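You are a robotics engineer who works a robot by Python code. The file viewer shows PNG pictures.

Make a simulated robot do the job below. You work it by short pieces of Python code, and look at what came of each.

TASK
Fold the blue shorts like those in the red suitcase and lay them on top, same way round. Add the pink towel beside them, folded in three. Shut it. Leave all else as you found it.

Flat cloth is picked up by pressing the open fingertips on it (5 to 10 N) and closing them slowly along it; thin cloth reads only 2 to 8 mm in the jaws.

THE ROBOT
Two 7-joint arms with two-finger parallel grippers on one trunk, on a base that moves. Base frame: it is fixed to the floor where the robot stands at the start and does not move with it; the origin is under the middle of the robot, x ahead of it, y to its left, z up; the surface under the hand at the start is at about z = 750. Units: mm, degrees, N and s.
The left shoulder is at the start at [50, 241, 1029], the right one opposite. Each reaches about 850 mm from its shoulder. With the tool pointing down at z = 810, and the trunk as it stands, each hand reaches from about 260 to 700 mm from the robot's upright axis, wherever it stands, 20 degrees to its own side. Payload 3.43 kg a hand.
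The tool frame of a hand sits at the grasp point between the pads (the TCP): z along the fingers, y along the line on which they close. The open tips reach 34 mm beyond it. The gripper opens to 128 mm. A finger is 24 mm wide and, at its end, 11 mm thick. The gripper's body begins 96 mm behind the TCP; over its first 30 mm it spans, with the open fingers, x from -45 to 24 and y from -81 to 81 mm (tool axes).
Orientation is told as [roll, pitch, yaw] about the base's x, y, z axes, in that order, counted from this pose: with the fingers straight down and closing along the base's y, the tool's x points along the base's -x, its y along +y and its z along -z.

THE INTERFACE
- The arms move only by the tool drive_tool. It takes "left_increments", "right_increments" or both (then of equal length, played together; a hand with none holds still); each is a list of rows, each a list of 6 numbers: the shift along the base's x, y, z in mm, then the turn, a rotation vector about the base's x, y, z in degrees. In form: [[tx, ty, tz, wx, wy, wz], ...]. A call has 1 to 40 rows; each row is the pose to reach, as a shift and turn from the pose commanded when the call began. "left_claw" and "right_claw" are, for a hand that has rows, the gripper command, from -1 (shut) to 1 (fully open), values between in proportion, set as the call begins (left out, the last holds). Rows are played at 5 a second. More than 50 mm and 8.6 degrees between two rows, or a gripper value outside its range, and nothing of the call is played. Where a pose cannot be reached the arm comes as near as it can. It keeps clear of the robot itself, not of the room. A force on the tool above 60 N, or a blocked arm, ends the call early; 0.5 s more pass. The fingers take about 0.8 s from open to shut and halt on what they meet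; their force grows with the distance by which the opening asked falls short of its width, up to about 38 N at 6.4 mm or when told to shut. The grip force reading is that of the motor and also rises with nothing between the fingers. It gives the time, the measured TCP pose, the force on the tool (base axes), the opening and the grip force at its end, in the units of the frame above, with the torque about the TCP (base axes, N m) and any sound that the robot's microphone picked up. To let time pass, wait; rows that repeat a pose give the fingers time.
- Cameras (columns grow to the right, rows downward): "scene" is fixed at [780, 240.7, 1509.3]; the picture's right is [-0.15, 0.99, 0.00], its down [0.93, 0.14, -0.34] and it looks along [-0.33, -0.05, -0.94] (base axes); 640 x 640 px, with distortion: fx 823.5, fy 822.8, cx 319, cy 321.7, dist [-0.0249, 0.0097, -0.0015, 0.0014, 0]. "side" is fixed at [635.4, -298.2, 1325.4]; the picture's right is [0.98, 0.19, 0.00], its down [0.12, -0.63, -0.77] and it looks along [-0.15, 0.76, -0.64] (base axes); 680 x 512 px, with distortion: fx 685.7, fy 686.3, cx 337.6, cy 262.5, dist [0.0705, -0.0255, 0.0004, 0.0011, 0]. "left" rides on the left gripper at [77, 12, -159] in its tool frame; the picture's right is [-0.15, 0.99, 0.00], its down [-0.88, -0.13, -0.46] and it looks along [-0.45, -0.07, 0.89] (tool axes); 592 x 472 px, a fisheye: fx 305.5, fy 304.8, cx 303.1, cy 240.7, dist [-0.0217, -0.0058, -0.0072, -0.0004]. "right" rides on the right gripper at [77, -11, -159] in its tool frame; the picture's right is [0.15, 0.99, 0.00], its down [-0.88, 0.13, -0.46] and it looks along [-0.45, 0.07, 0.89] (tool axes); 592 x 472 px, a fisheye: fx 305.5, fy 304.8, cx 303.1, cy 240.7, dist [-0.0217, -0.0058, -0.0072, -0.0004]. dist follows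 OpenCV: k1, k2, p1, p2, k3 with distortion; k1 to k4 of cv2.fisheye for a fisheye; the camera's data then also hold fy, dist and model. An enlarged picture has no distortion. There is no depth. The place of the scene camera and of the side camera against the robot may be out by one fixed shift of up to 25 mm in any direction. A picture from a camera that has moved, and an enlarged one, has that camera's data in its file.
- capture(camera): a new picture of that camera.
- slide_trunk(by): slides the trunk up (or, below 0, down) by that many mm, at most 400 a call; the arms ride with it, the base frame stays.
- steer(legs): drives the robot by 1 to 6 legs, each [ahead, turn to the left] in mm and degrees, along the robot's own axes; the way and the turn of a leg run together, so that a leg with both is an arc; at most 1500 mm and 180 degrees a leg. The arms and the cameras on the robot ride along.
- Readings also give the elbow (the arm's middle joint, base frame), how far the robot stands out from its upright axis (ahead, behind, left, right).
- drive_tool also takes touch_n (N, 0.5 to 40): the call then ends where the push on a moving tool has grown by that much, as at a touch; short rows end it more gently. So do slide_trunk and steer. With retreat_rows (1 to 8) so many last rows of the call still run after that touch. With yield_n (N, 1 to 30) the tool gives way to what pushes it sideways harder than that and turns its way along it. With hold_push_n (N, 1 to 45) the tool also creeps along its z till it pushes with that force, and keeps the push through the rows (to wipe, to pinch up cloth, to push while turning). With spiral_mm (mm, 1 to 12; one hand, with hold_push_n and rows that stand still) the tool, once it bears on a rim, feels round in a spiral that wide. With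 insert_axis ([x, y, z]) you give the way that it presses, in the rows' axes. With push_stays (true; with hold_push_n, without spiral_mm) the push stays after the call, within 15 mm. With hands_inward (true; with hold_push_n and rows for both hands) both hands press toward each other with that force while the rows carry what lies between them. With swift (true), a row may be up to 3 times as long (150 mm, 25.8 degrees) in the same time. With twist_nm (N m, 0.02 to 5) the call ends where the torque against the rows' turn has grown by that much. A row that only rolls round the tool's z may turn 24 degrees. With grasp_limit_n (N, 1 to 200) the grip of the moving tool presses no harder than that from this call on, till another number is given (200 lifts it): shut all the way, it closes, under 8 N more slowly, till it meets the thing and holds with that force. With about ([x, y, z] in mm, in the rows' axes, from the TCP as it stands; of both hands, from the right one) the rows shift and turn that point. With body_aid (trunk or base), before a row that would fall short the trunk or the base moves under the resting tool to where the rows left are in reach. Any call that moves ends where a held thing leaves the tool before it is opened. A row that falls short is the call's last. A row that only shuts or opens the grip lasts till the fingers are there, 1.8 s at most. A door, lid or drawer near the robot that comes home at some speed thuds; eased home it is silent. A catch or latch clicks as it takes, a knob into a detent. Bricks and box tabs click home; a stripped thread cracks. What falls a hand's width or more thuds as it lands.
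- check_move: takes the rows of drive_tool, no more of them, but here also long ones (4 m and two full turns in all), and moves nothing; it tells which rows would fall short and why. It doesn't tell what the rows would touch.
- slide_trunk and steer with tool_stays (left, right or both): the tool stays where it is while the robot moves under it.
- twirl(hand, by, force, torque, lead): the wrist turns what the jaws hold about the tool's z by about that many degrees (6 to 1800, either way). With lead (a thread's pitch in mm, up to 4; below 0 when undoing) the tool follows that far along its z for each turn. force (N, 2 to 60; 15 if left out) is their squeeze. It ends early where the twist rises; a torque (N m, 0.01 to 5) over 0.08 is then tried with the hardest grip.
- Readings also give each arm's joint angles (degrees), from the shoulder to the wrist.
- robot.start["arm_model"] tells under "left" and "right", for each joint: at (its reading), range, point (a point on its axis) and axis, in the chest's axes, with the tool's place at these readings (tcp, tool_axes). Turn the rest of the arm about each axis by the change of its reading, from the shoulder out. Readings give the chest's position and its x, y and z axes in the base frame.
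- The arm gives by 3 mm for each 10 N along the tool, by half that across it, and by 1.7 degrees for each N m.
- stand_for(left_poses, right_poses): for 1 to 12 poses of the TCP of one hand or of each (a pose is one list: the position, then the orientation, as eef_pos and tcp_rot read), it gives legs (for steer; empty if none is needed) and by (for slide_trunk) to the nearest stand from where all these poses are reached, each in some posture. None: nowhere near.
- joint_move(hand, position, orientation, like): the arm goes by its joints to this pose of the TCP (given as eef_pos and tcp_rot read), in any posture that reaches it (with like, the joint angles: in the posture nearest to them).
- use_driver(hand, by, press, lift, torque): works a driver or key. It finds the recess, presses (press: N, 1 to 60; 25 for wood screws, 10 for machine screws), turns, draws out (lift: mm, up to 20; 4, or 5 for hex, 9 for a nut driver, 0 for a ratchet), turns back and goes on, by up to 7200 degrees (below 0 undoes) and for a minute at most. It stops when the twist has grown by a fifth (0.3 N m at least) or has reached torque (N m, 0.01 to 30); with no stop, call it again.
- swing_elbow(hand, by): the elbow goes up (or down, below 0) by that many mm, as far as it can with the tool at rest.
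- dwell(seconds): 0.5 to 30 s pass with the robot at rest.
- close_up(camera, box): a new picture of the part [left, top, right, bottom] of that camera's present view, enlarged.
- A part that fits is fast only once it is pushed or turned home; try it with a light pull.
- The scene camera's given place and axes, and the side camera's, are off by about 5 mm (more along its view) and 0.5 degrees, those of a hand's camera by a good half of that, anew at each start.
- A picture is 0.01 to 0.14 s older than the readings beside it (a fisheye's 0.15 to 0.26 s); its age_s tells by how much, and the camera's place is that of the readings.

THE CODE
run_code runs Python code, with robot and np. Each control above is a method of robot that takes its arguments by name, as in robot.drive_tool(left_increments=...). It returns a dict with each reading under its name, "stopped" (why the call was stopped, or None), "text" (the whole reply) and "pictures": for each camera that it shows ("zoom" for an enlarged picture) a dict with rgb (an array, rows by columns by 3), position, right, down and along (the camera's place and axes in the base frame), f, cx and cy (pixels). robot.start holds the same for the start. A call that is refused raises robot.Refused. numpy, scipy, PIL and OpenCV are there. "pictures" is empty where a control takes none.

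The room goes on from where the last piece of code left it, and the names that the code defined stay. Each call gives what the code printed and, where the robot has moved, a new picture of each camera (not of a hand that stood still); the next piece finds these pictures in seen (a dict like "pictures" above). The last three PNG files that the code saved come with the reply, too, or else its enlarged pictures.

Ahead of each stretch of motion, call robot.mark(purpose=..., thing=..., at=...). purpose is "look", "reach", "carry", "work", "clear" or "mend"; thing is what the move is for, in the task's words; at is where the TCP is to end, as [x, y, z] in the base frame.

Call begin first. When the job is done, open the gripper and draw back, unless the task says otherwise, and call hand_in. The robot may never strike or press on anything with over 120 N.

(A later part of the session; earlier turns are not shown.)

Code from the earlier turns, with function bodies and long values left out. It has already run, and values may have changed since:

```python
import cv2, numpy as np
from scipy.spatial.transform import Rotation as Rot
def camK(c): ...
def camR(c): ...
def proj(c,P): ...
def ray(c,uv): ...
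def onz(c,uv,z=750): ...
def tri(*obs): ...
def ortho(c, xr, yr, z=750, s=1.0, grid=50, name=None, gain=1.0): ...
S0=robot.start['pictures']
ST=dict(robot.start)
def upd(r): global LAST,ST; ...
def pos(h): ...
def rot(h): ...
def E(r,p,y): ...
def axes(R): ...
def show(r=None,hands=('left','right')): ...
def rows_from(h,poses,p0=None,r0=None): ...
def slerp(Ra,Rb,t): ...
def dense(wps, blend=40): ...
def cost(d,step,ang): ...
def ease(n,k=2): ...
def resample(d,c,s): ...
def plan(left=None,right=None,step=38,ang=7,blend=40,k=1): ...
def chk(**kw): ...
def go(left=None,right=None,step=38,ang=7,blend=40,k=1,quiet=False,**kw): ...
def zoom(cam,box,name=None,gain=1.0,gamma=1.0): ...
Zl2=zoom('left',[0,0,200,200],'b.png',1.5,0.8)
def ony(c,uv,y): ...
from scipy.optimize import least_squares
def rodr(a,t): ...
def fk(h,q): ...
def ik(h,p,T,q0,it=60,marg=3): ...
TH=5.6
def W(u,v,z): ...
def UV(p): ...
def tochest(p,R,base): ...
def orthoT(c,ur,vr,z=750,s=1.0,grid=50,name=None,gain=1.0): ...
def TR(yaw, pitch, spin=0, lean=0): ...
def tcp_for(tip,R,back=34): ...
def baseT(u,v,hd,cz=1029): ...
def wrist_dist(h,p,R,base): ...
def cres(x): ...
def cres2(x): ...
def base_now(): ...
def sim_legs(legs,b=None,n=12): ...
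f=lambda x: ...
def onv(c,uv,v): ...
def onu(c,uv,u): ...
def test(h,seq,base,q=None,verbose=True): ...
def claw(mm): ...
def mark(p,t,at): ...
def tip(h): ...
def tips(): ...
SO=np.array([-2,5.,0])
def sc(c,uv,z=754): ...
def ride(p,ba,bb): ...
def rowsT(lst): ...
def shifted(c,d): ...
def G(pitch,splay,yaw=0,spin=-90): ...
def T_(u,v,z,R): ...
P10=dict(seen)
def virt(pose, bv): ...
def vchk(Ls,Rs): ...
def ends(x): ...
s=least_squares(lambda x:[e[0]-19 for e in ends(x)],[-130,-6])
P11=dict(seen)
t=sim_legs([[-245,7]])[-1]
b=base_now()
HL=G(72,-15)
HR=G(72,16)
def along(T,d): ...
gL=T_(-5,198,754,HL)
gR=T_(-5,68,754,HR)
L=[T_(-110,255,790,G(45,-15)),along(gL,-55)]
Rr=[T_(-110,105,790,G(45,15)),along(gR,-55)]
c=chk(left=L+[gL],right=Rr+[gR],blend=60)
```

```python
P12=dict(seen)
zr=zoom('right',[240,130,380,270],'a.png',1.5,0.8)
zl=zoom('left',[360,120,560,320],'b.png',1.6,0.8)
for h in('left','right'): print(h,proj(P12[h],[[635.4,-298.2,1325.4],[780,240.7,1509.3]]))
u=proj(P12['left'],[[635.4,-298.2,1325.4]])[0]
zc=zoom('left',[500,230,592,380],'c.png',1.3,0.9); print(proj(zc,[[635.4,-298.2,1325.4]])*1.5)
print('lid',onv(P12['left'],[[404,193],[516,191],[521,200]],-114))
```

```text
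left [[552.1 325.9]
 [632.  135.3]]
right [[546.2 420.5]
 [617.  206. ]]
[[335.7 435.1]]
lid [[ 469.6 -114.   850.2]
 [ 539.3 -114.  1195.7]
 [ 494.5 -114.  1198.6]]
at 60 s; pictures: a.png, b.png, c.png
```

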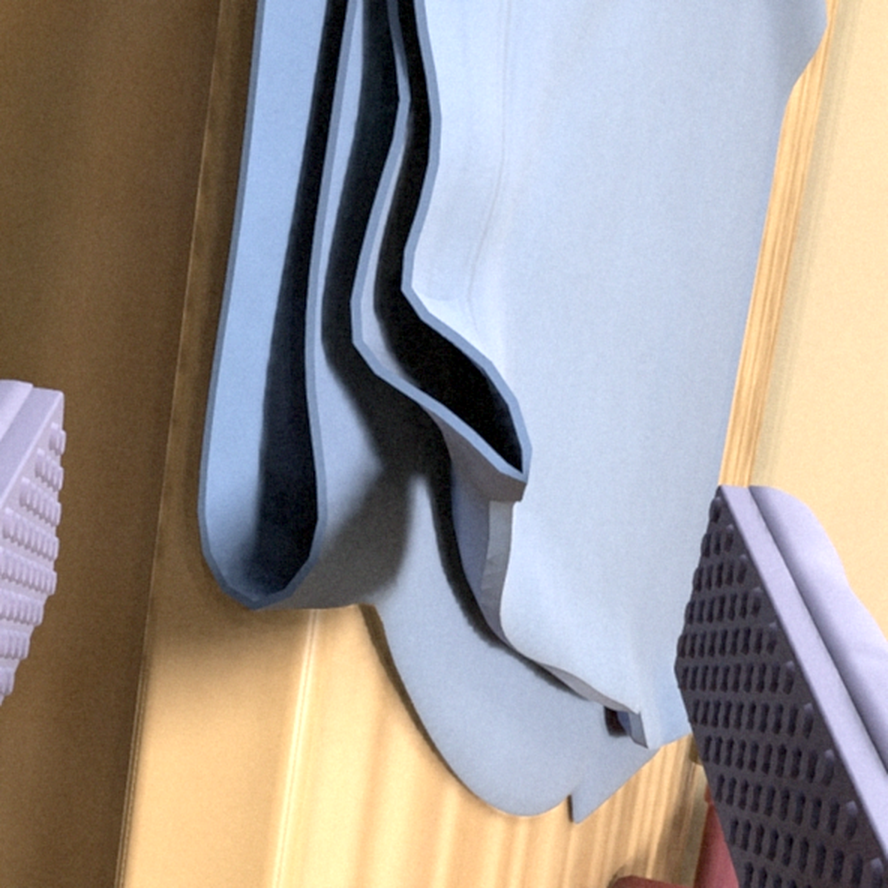

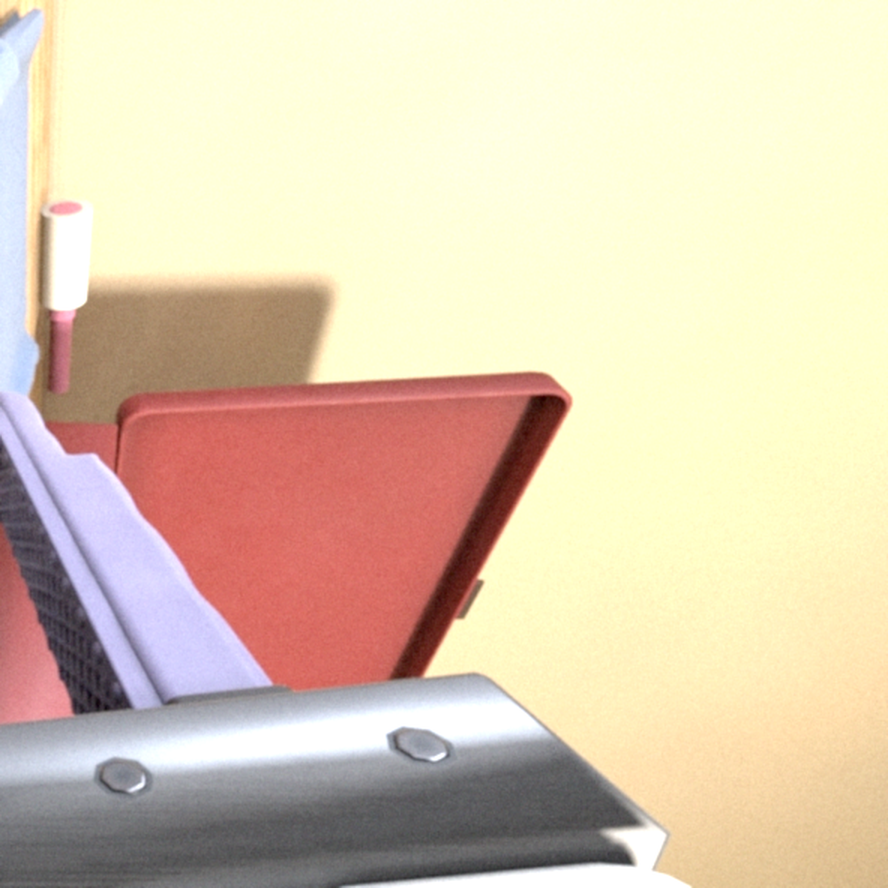

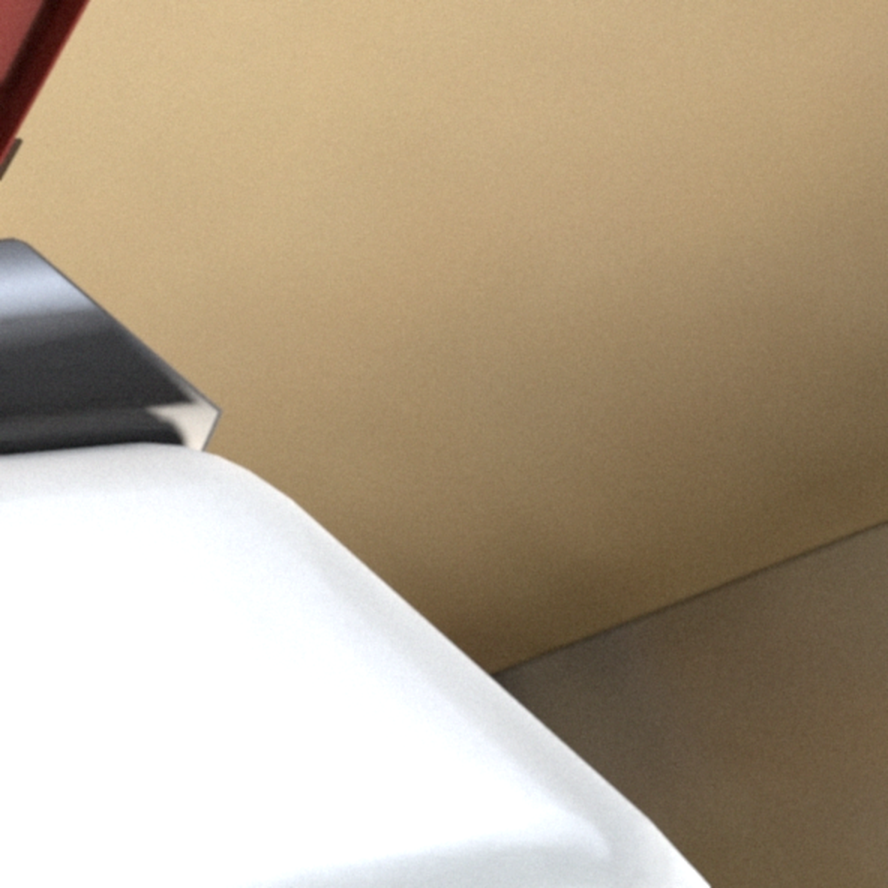

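```python
gR=T_(-5,66,754,HR)
go(left=[gL],right=[gR],step=16); tips()
z6=[[0,0,0,0,0,0]]*5
r=upd(robot.drive_tool(left_increments=z6,right_increments=z6,left_claw=-1,right_claw=-1)); show(); tips()
zr=zoom('right',[230,110,390,270],'a.png',1.5,0.8)
zl=zoom('left',[220,110,380,270],'b.png',1.6,0.8)
```

```text
t 62.2 stopped: None
left p [325.9, 202.3, 764.0] r [72.5, -4.7, -98.9] F [-2.3, 0.6, -2.1] open 72.2 g 0.1 elb [236.0, 450.0, 1008.0]
right p [340.5, 52.4, 764.4] r [72.6, 4.8, -69.3] F [0.3, 0.9, 1.0] open 71.6 g 0.1 elb [-137.0, -167.0, 843.0]
left tipUV [ -4.9 197.9 753.8]
right tipUV [ -5.1  65.5 754.3]
t 64.8 stopped: None
left p [326.1, 202.5, 764.8] r [73.0, -4.6, -98.9] F [-0.7, 1.0, 1.6] open 5.2 g 38.2 elb [236.0, 450.0, 1007.0]
right p [341.0, 52.3, 765.3] r [73.0, 5.0, -68.9] F [-1.2, 0.4, 4.7] open 5.5 g 30.9 elb [-136.0, -168.0, 845.0]
left tipUV [ -4.6 198.1 754.9]
right tipUV [ -4.6  65.6 755.4]
at 65 s; pictures: scene, right, left, side, a.png, b.png
```

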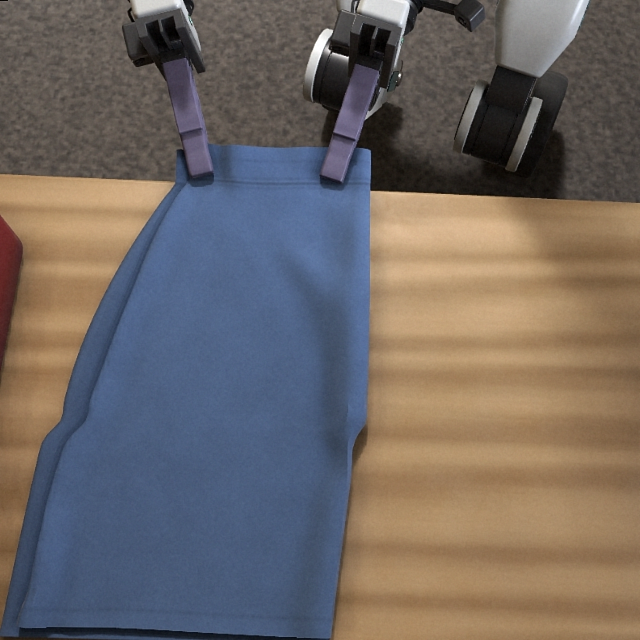

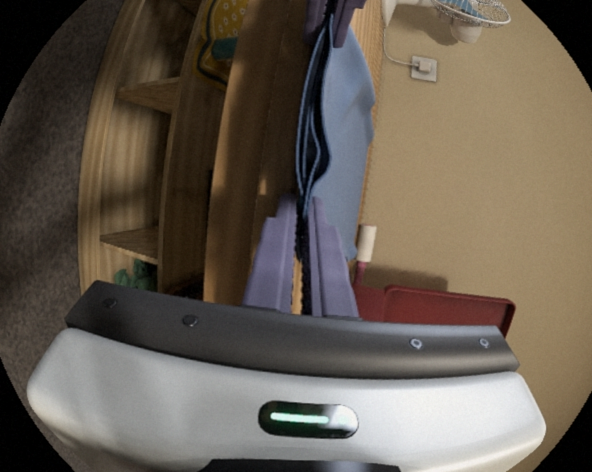

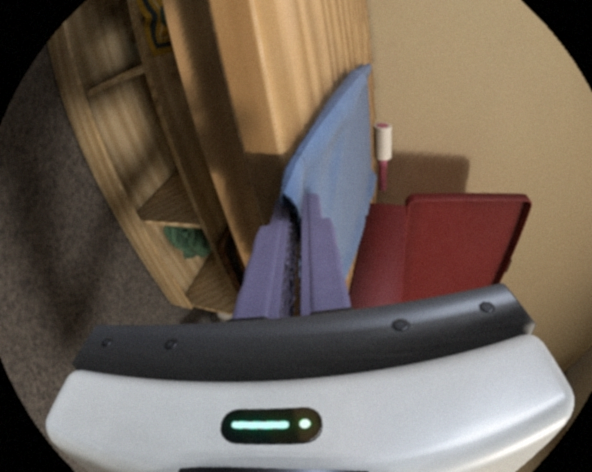

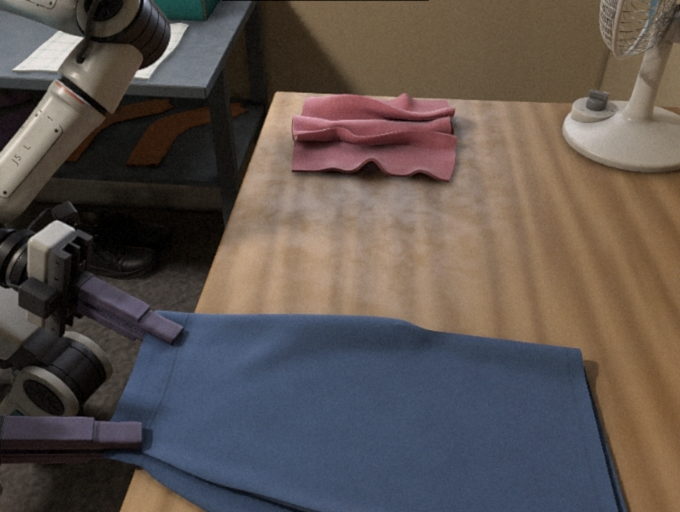

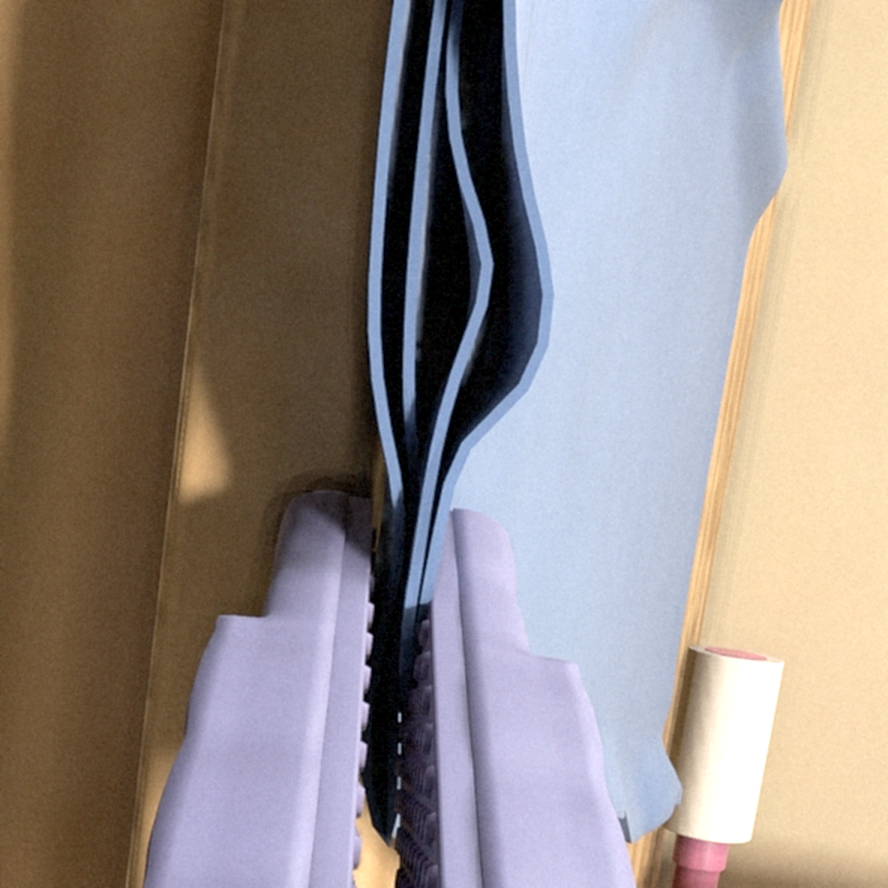

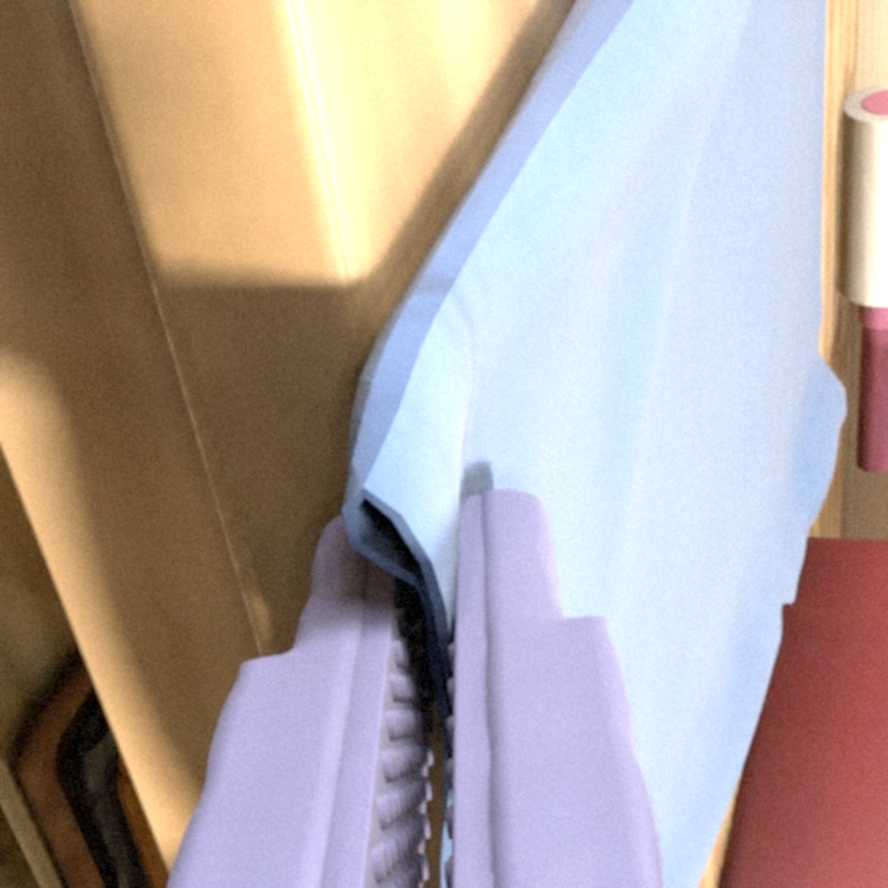

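```python
print('black',UV(onz(P10['right'],[[3,298],[28,318],[38,345]],0)),UV(onz(Zl2,[[58/1.5,560/1.5]],0)))
print('cabinet',UV(onz(Zl2,[[105/1.5,752/1.5],[230/1.5,885/1.5]],0)),UV(onz(S0['right'],[[29,70],[24,135]],0)))
print('table leg',UV(onz(S0['left'],[[92,203]],0)))
b=base_now(); print(ST['right_joint angles'],ST['left_joint angles'],ST['stands out'])
SEP=132.5
def pair(u,v,z,pitch,yaw=0):
    # u,v: midpoint between the two fingertips
    d=E(0,0,yaw).apply([0,SEP/2,0])
    return T_(u+d[0],v+d[1],z,G(pitch,-15,yaw)),T_(u-d[0],v-d[1],z,G(pitch,16,yaw))
lift=[pair(0,134,790,72),pair(50,160,950,64,-4),pair(25,200,1165,55,-13)]
bs=baseT(-215,-170,-5,1199)
lay=[pair(385,-236,1290,50),pair(385,-236,1225,45),pair(140,-236,1030,18),pair(360,-236,805,2)]
Ls=[p[0] for p in lift]+[virt(p[0],bs) for p in lay]; Rs=[p[1] for p in lift]+[virt(p[1],bs) for p in lay]
print(vchk(Ls,Rs))
test('right',Rs,b); test('left',Ls,b);
```

```text
black [[-1938.8 -1144.5     0. ]
 [-1624.5 -1228.1     0. ]
 [-1674.8 -1520.3    -0. ]] [[ -721.3 -1128.      0. ]]
cabinet [[ -453.7 -1393.      0. ]
 [ -149.  -1418.4     0. ]] [[ -355.6 -1406.6     0. ]
 [   -1.3 -1453.8     0. ]]
table leg [[  50.7 -587.8    0. ]]
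[22.8, 50.8, -43.7, 110.7, -149.0, 18.5, -63.1] [88.1, -1.8, -127.0, 106.5, 15.3, -100.9, 46.2] [590.0, 280.0, 300.0, 550.0]
every row is in reach
right [-31.  58. 800.] err 0.1 [  27.   52.  -43.  114. -147.   24.  -62.] elbow [-524. -123.  855.] wristC [ 377. -275. -159.]
right [ 15.  87. 964.] err 0.1 [  58.   40.  -43.  114. -132.   62.  -57.] elbow [-402. -117.  912.] wristC [ 414. -216.   34.]
right [ -18.  132. 1184.] err 0.0 [  97.   21.  -41.   96. -120.   99.  -44.] elbow [-304.  -57. 1081.] wristC [ 369. -153.  284.]
right [  10.   98. 1142.] err 0.1 [  93.   23.  -42.   91. -119.   97.  -48.] elbow [-307.  -66. 1059.] wristC [ 418. -171.  258.]
right [  12.   97. 1079.] err 0.1 [  86.   25.  -43.   95. -119.   96.  -47.] elbow [-312.  -73. 1025.] wristC [ 433. -170.  210.]
right [-212.  155.  892.] err 0.3 [  61.   36.  -39.  137. -101.  110.  -14.] elbow [-383. -108.  918.] wristC [ 292. -182.   78.]
right [  9.  98. 668.] err 0.1 [  59.   14.  -54.   57. -116.   85.  -64.] elbow [-311.  -12.  885.] wristC [ 582. -157. -135.]
left [-31. 209. 800.] err 0.0 [  93.    1. -123.  110.   19. -101.   44.] elbow [ -96.  473. 1033.] wristC [ 284.  -14. -159.]
left [ 26. 237. 964.] err 0.0 [ 115.   22. -108.  118.   41.  -82.   22.] elbow [ -98.  591. 1148.] wristC [340.  50.  35.]
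left [  16.  279. 1184.] err 0.0 [135.  33. -91. 100.  84. -76. -19.] elbow [-155.  667. 1223.] wristC [338. 122. 285.]
left [  48.  244. 1142.] err 0.2 [129.  28. -93.  93.  84. -72. -22.] elbow [-135.  635. 1208.] wristC [392. 105. 259.]
left [  49.  243. 1079.] err 0.0 [124.  29. -95.  96.  83. -70. -19.] elbow [-122.  637. 1187.] wristC [408. 106. 210.]
left [-175.  301.  892.] err 0.2 [117.  32. -97. 134.  91. -70.  17.] elbow [-106.  648. 1152.] wristC [267.  94.  79.]
left [ 47. 244. 668.] err 0.3 [  84.   17. -106.   64.  101.  -58.  -42.] elbow [-78. 558. 992.] wristC [ 557.  119. -133.]
at 65 s; pictures: scene, side
```

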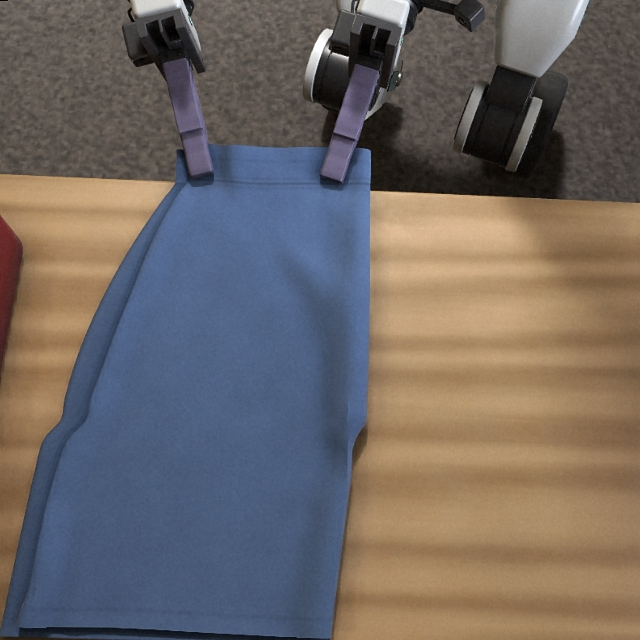

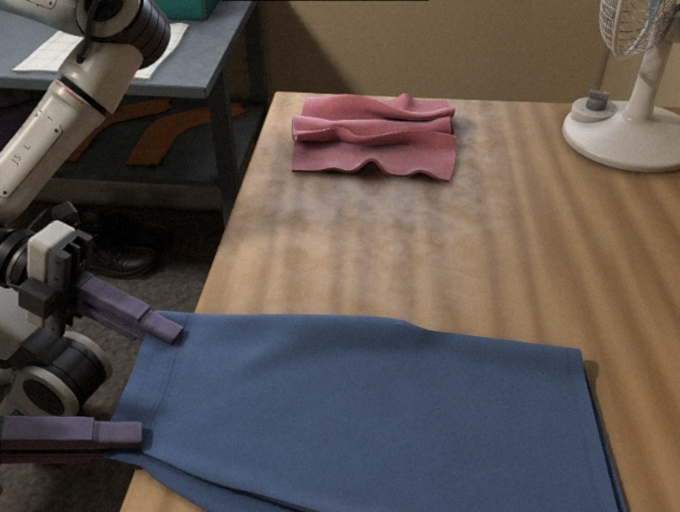

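```python
lift=[pair(0,134,795,72),pair(50,160,950,64,-4),pair(38,196,1165,55,-13)]
mark('carry','blue shorts to the red suitcase',W(350,-236,1350))
go(left=[p[0] for p in lift],right=[p[1] for p in lift],step=32,blend=60,k=2); tips()
if min(ST['left_opening'],ST['right_opening'])>3:
    r=upd(robot.slide_trunk(by=175)); show(); tips()
```

```text
t 69.0 stopped: None
left p [384.3, 276.9, 1182.8] r [55.8, -8.2, -109.6] F [-2.3, 0.5, -1.2] open 5.2 g 37.9 elb [175.0, 642.0, 1213.0]
right p [364.0, 127.3, 1181.5] r [56.0, 8.9, -84.2] F [-0.7, 0.3, -1.0] open 5.5 g 30.3 elb [86.0, -86.0, 1082.0]
left tipUV [  53.6  260.9 1163.9]
right tipUV [  22.7  131.5 1162.7]
t 71.9 stopped: None
left p [385.1, 276.7, 1357.5] r [55.3, -8.5, -109.6] F [-2.8, -0.4, -1.6] open 5.2 g 38.5 elb [175.0, 641.0, 1387.0]
right p [364.8, 127.6, 1355.7] r [56.0, 8.9, -84.2] F [-0.7, 0.1, -1.0] open 5.5 g 31.2 elb [88.0, -83.0, 1254.0]
left tipUV [  54.2  260.6 1338.4]
right tipUV [  23.5  131.7 1336.9]
at 72 s; pictures: scene, right, left, side
```

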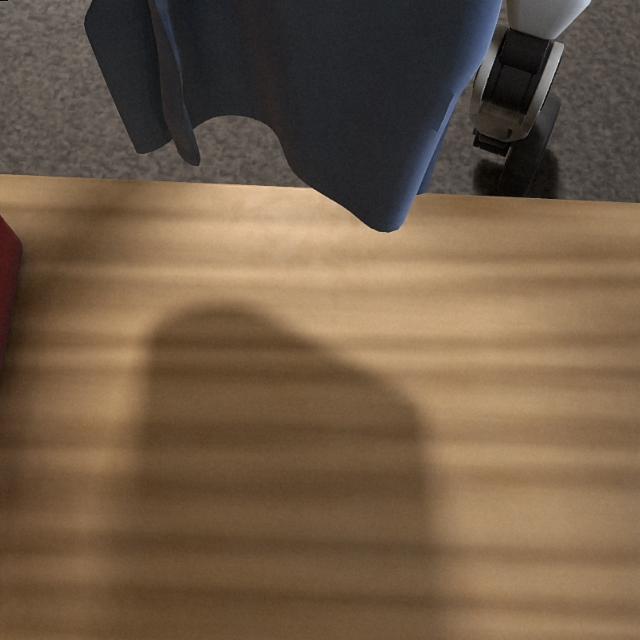

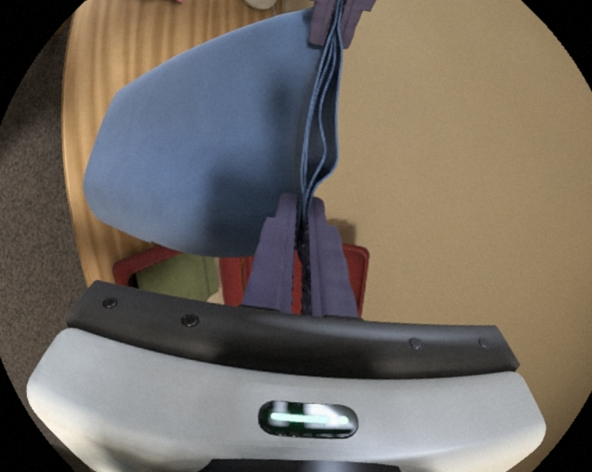

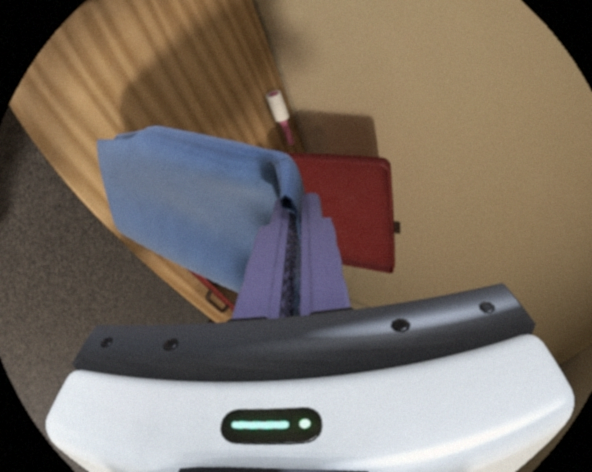

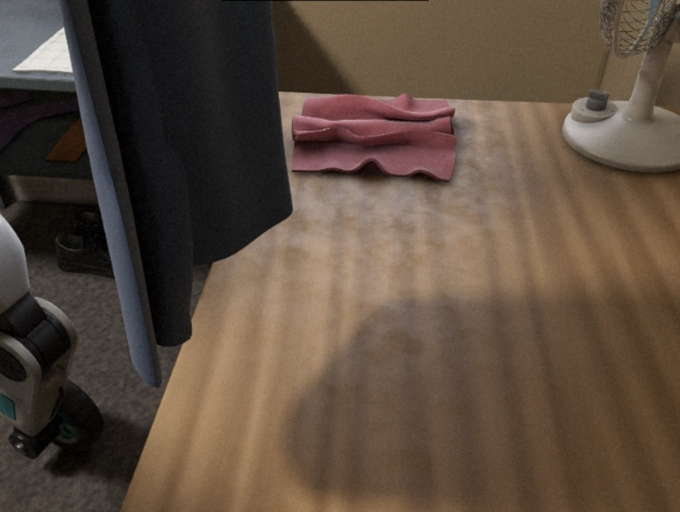

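```python
P13=dict(seen)
zs=zoom('scene',[70,0,490,260],'a.png',2.2,0.7)
zd=zoom('side',[60,140,320,400],'b.png',2.6,0.7)
SD=np.array([3,-13,0.])
sC=shifted(P13['scene'],SO); sD=shifted(P13['side'],SD)
print('inner',tri((sC,[390,231]),(sD,[292,212])),UV(tri((sC,[390,231]),(sD,[292,212]))[0]))
print('top outer',UV(tri((sC,[196,165]),(sD,[188,342]))[0]),tri((sC,[196,165]),(sD,[188,342]))[1])
print('bottom outer',UV(tri((sC,[140,154]),(sD,[156,387]))[0]),tri((sC,[140,154]),(sD,[156,387]))[1])
print('inner L',UV(tri((sC,[390,231]),(P13['left'],[98,141]))[0]))
print('lid corners',UV(onv(P13['left'],[[388,158]],-114)[0]*0+0) if False else onv(P13['left'],[[388,158]],-114))
```

```text
inner (array([479. , 257.1, 906.2]), array([0.4, 0.4])) [121.6 246.4 906.2]
top outer [ 52.8  77.5 878.8] [0.5 0.5]
bottom outer [ 40.8  26.2 876. ] [2.3 2.3]
inner L [ 91.6 258.4 838.5]
lid corners [[ 546.3 -114.  1195.8]]
at 75 s; pictures: a.png, b.png
```

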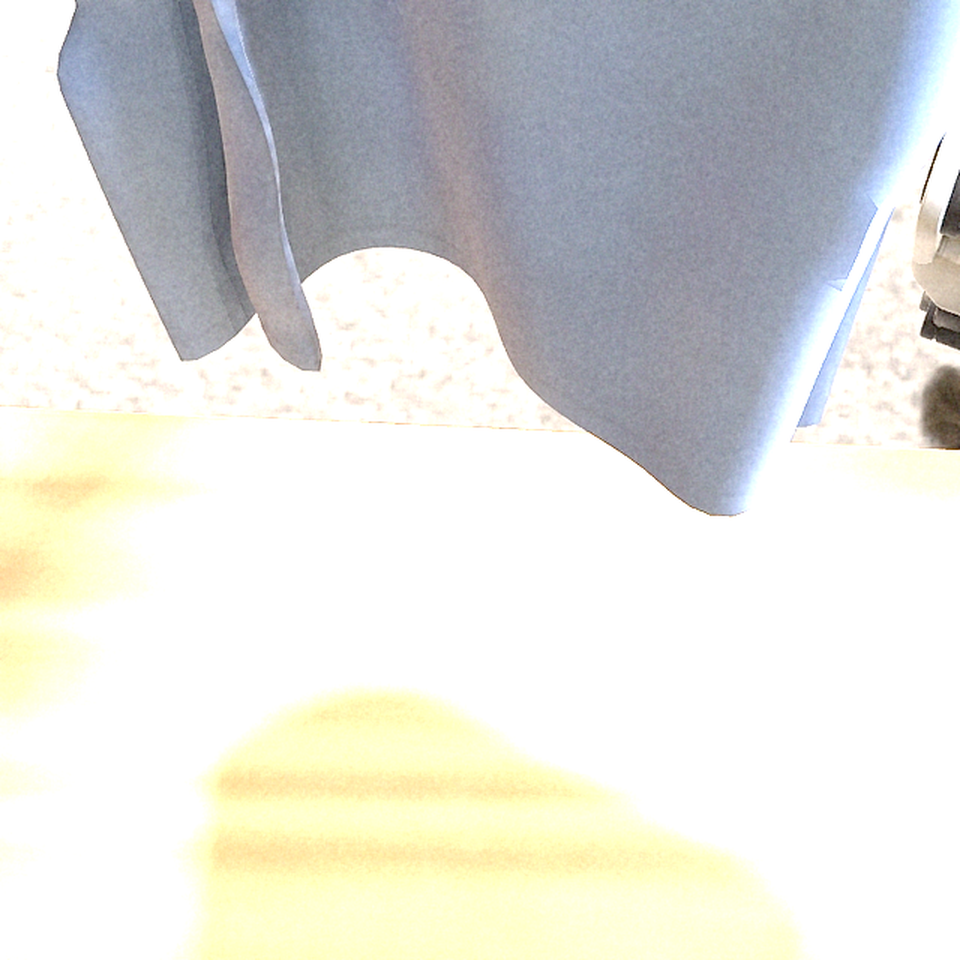

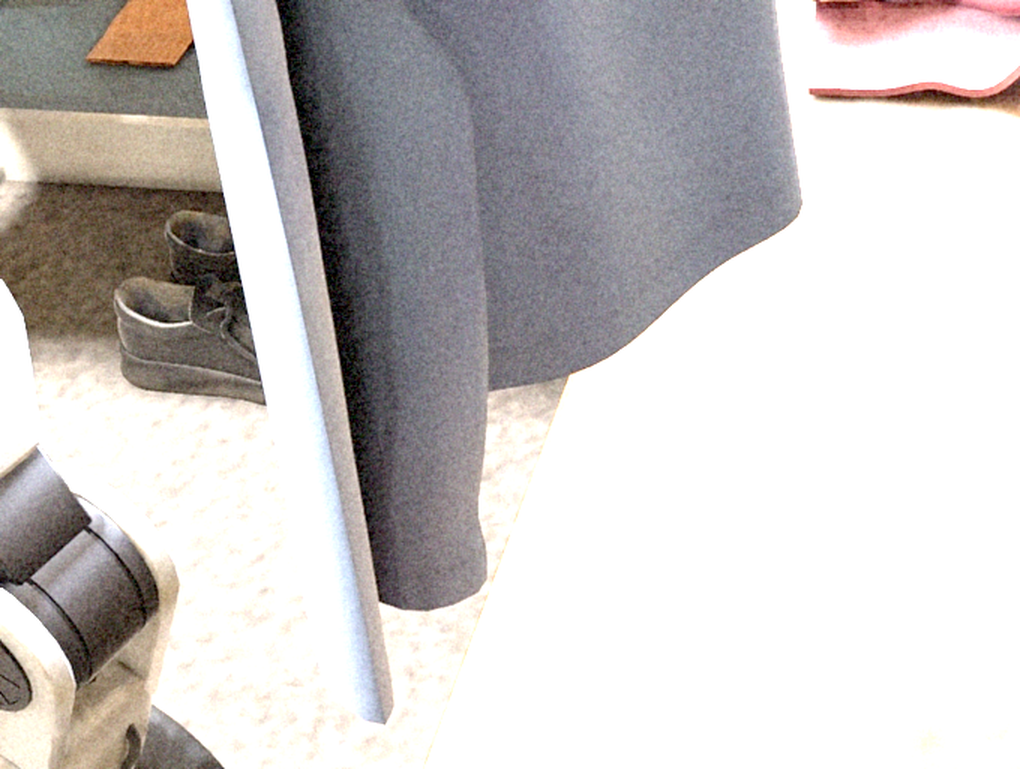

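```python
def pair2(u,v,z,pitch,yaw=0,tilt=0):
    # tilt>0: right hand higher (turn about the level axis square to the hands' line)
    l,r_=pair(u,v,z,pitch,yaw); c=W(u,v,z)
    Q=Rot.from_rotvec(E(0,0,TH+yaw).apply([1,0,0])*np.radians(-tilt))
    return tuple((c+Q.apply(p-c),Q*R) for p,R in (l,r_))
p=pair2(38,196,1345,52,-13,10)
print([UV(x[0]+axes(x[1])[:,2]*34) for x in p])
c=chk(left=[p[0]],right=[p[1]])
if 'every row' in c['text']:
    go(left=[p[0]],right=[p[1]],ang=2.5,k=2); tips()
```

```text
[array([  52.7,  259.6, 1333.5]), array([  23.3,  132.4, 1356.5])]
every row is in reach
t 79.4 stopped: None
left p [384.7, 278.4, 1353.0] r [55.4, -18.9, -109.9] F [0.8, -0.9, 0.2] open 5.2 g 38.3 elb [179.0, 662.0, 1368.0]
right p [365.5, 131.4, 1378.7] r [50.9, 0.4, -85.0] F [-0.5, 0.7, -0.2] open 5.5 g 30.9 elb [84.0, -63.0, 1306.0]
left tipUV [  52.4  259.1 1334.7]
right tipUV [  22.8  132.3 1357.3]
at 79 s; pictures: scene, right, left, side
```

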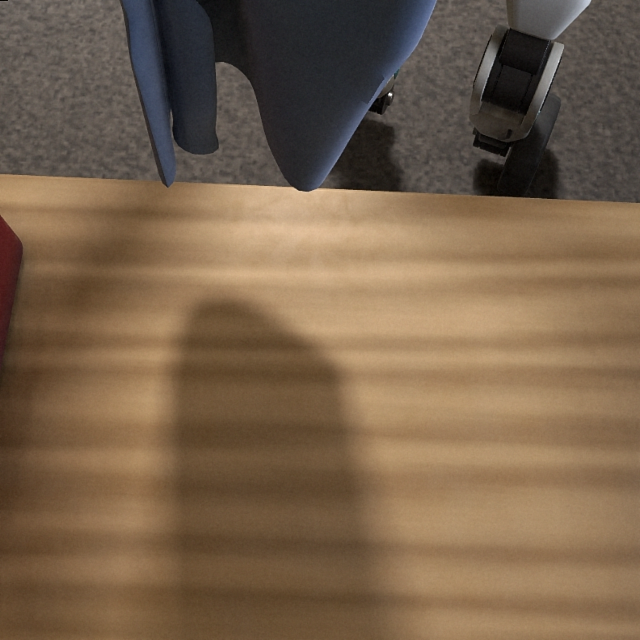

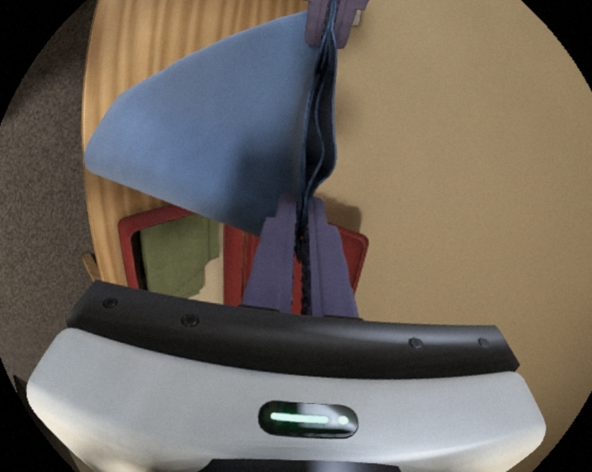

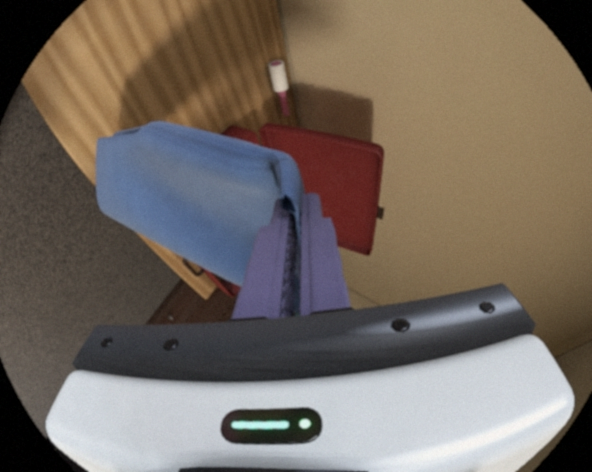

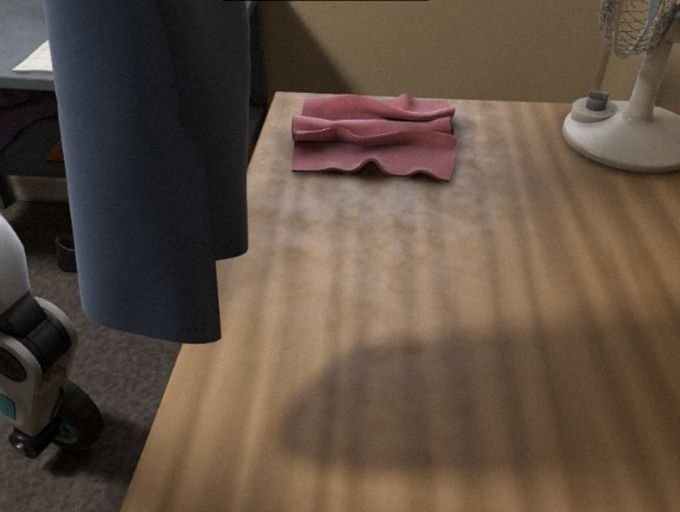

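```python
p=pair2(38,196,1365,55,-13,-10)
c=chk(left=[p[0]],right=[p[1]])
if 'every row' in c['text']:
    mark('mend','let the legs of the blue shorts hang flat',p[0][0])
    go(left=[p[0]],right=[p[1]],ang=3.5,k=2); tips()
```

```text
every row is in reach
t 82.9 stopped: None
left p [383.0, 273.0, 1395.5] r [53.7, 1.1, -109.7] F [-3.1, -0.6, -2.1] open 5.2 g 37.7 elb [163.0, 607.0, 1415.0]
right p [363.8, 125.2, 1370.4] r [58.1, 18.3, -83.7] F [-0.2, -0.7, 0.4] open 5.5 g 30.3 elb [77.0, -100.0, 1254.0]
left tipUV [  52.6  260.2 1375.4]
right tipUV [  22.9  132.4 1353.3]
at 83 s; pictures: scene, right, left, side
```

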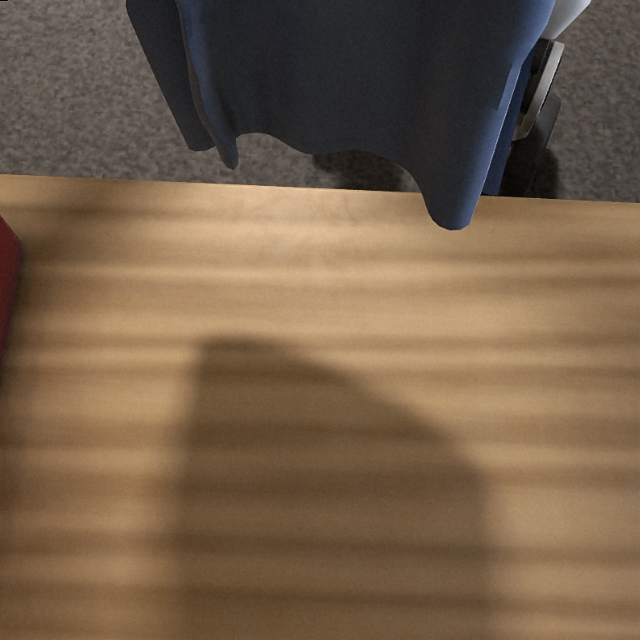

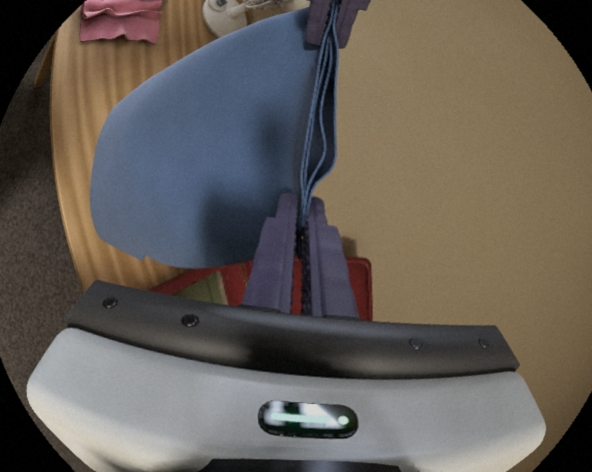

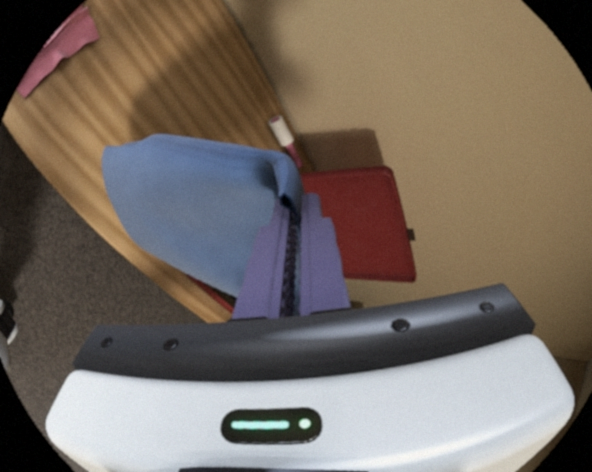

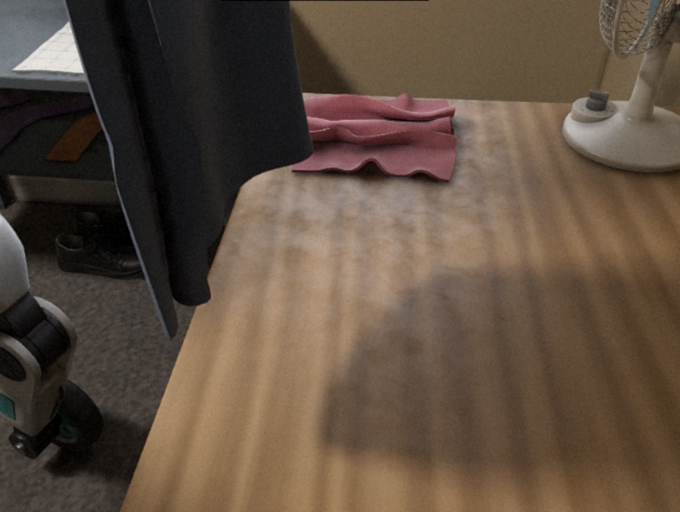

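```python
P14=dict(seen)
zs=zoom('scene',[110,0,560,260],'a.png',2.2,0.7)
zd=zoom('side',[60,110,330,380],'b.png',2.6,0.7)
sC=shifted(P14['scene'],SO); sD=shifted(P14['side'],SD)
mid=(tip('left')+tip('right'))/2; Y=E(0,0,TH-13)
for n,a,c_ in(('top inner',[455,230],[312,153]),('top mid',[400,166],[243,185]),('top outer',[234,169],[208,302]),('bottom outer',[192,151],[171,338])):
    p,e=tri((sC,a),(sD,c_)); print(n,UV(p),e,'rel',Y.inv().apply(p-mid))
print('bottom inner',UV(tri((sC,[497,196]),(P14['left'],[103,149]))[0]),tri((sC,[497,196]),(P14['left'],[103,149]))[1],Y.inv().apply(tri((sC,[497,196]),(P14['left'],[103,149]))[0]-mid))
```

```text
top inner [138.8 292.3 950.5] [0.5 0.5] rel [  76.9  116.3 -413.9]
top mid [ 73.  251.6 931.6] [2.3 2.3] rel [  22.    61.8 -432.8]
top outer [ 64.  113.5 894.9] [0.6 0.6] rel [  44.3  -74.8 -469.5]
bottom outer [ 41.   73.8 885.3] [2.2 2.2] rel [  30.7 -118.6 -479. ]
bottom inner [100.2 329.9 933.4] [2.3 2.3] [  30.8  144.3 -431. ]
at 85 s; pictures: a.png, b.png
```

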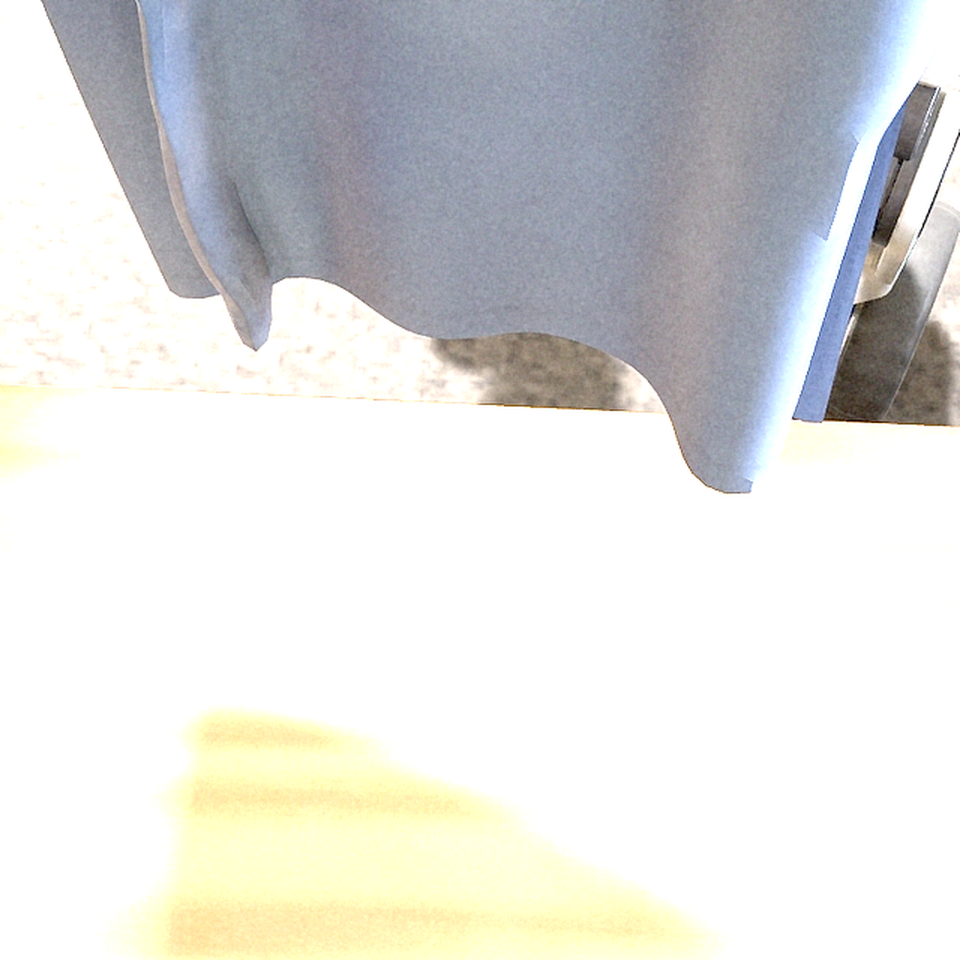

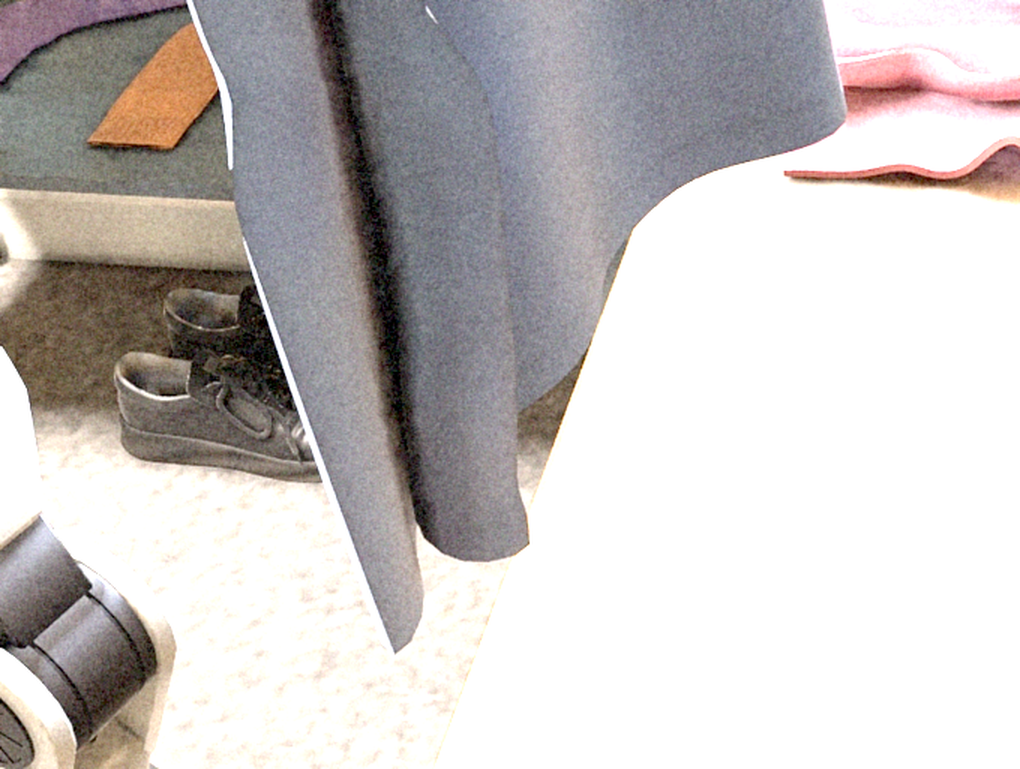

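```python
b=base_now(); tgt=baseT(-222,-195,-8)
f=lambda x:[[120,x[0]],[x[1],0],[90,tgt[2]-b[2]-x[0]]]
s=least_squares(lambda x:sim_legs(f(x))[-1][:2]-tgt[:2],[-50,450]); legs=[[float(a),float(c_)] for a,c_ in f(s.x)]; print(legs)
for t in sim_legs(legs)[2::3]:
    print(round(t[2]-TH),UV([t[0],t[1],0])[:2],'mid',UV(ride(mid,b,(*t,0)))[:2],'knee',UV(ride(np.array([b[0],b[1],0])+E(0,0,b[2]).apply([200,160,0]),b,(*t,0)))[:2],'rearL',UV(ride(np.array([b[0],b[1],0])+E(0,0,b[2]).apply([-280,170,0]),b,(*t,0)))[:2])
mark('carry','blue shorts to the red suitcase',W(350,-275,1385))
r=upd(robot.steer(legs=legs)); show(); tips(); b=base_now(); print(UV([b[0],b[1],0]),b[2]-TH)
```

```text
[[120.0, -52.533548950324644], [457.14476256663346, 0.0], [90.0, 63.82516866517048]]
-32 [-484.3  363.8] mid [ 9.3 63.2] knee [-229.7  391.6] rearL [-629.5  657.5]
-46 [-461.  345.] mid [-48.7 -59.9] knee [-206.8  314.2] rearL [-535.7  663.9]
-59 [-442.7  321.4] mid [-133.1 -166.7] knee [-202.   233.6] rearL [-442.9  648.9]
-72 [-430.1  294.2] mid [-239.5 -251.4] knee [-215.7  154. ] rearL [-356.   613.2]
-72 [-394.5  185.6] mid [-203.9 -360. ] knee [-180.1   45.5] rearL [-320.3  504.6]
-72 [-358.8   77. ] mid [-168.2 -468.6] knee [-144.4  -63.1] rearL [-284.7  396.1]
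-72 [-323.2  -31.6] mid [-132.6 -577.2] knee [-108.8 -171.7] rearL [-249.   287.5]
-72 [-287.5 -140.2] mid [ -96.9 -685.8] knee [ -73.1 -280.3] rearL [-213.4  178.9]
-56 [-277.7 -160.3] mid [  55.6 -632.5] knee [ -33.  -236.1] rearL [-294.   166.8]
-40 [-262.6 -177. ] mid [ 187.6 -539.3] knee [  -6.5 -182.6] rearL [-368.3  133.1]
-24 [-243.6 -188.8] mid [ 288.9 -413.5] knee [   4.2 -123.8] rearL [-430.4   80.2]
-8 [-222. -195.] mid [ 351.7 -264.6] knee [ -1.7 -64.4] rearL [-475.6   12.3]
t 93.2 stopped: None
left p [717.0, -185.2, 1395.2] r [53.7, 1.4, -101.2] F [-1.1, -0.5, -1.1] open 5.2 g 38.1 elb [450.0, 112.0, 1415.0]
right p [720.2, -333.6, 1370.2] r [58.4, 18.7, -75.2] F [-0.4, 0.4, 0.3] open 5.5 g 30.7 elb [469.0, -599.0, 1253.0]
left tipUV [ 341.7 -224.5 1375.1]
right tipUV [ 331.7 -354.7 1353.3]
[-233.2 -192.     0. ] -10.803765874690935
at 93 s; pictures: scene, right, left, side
```

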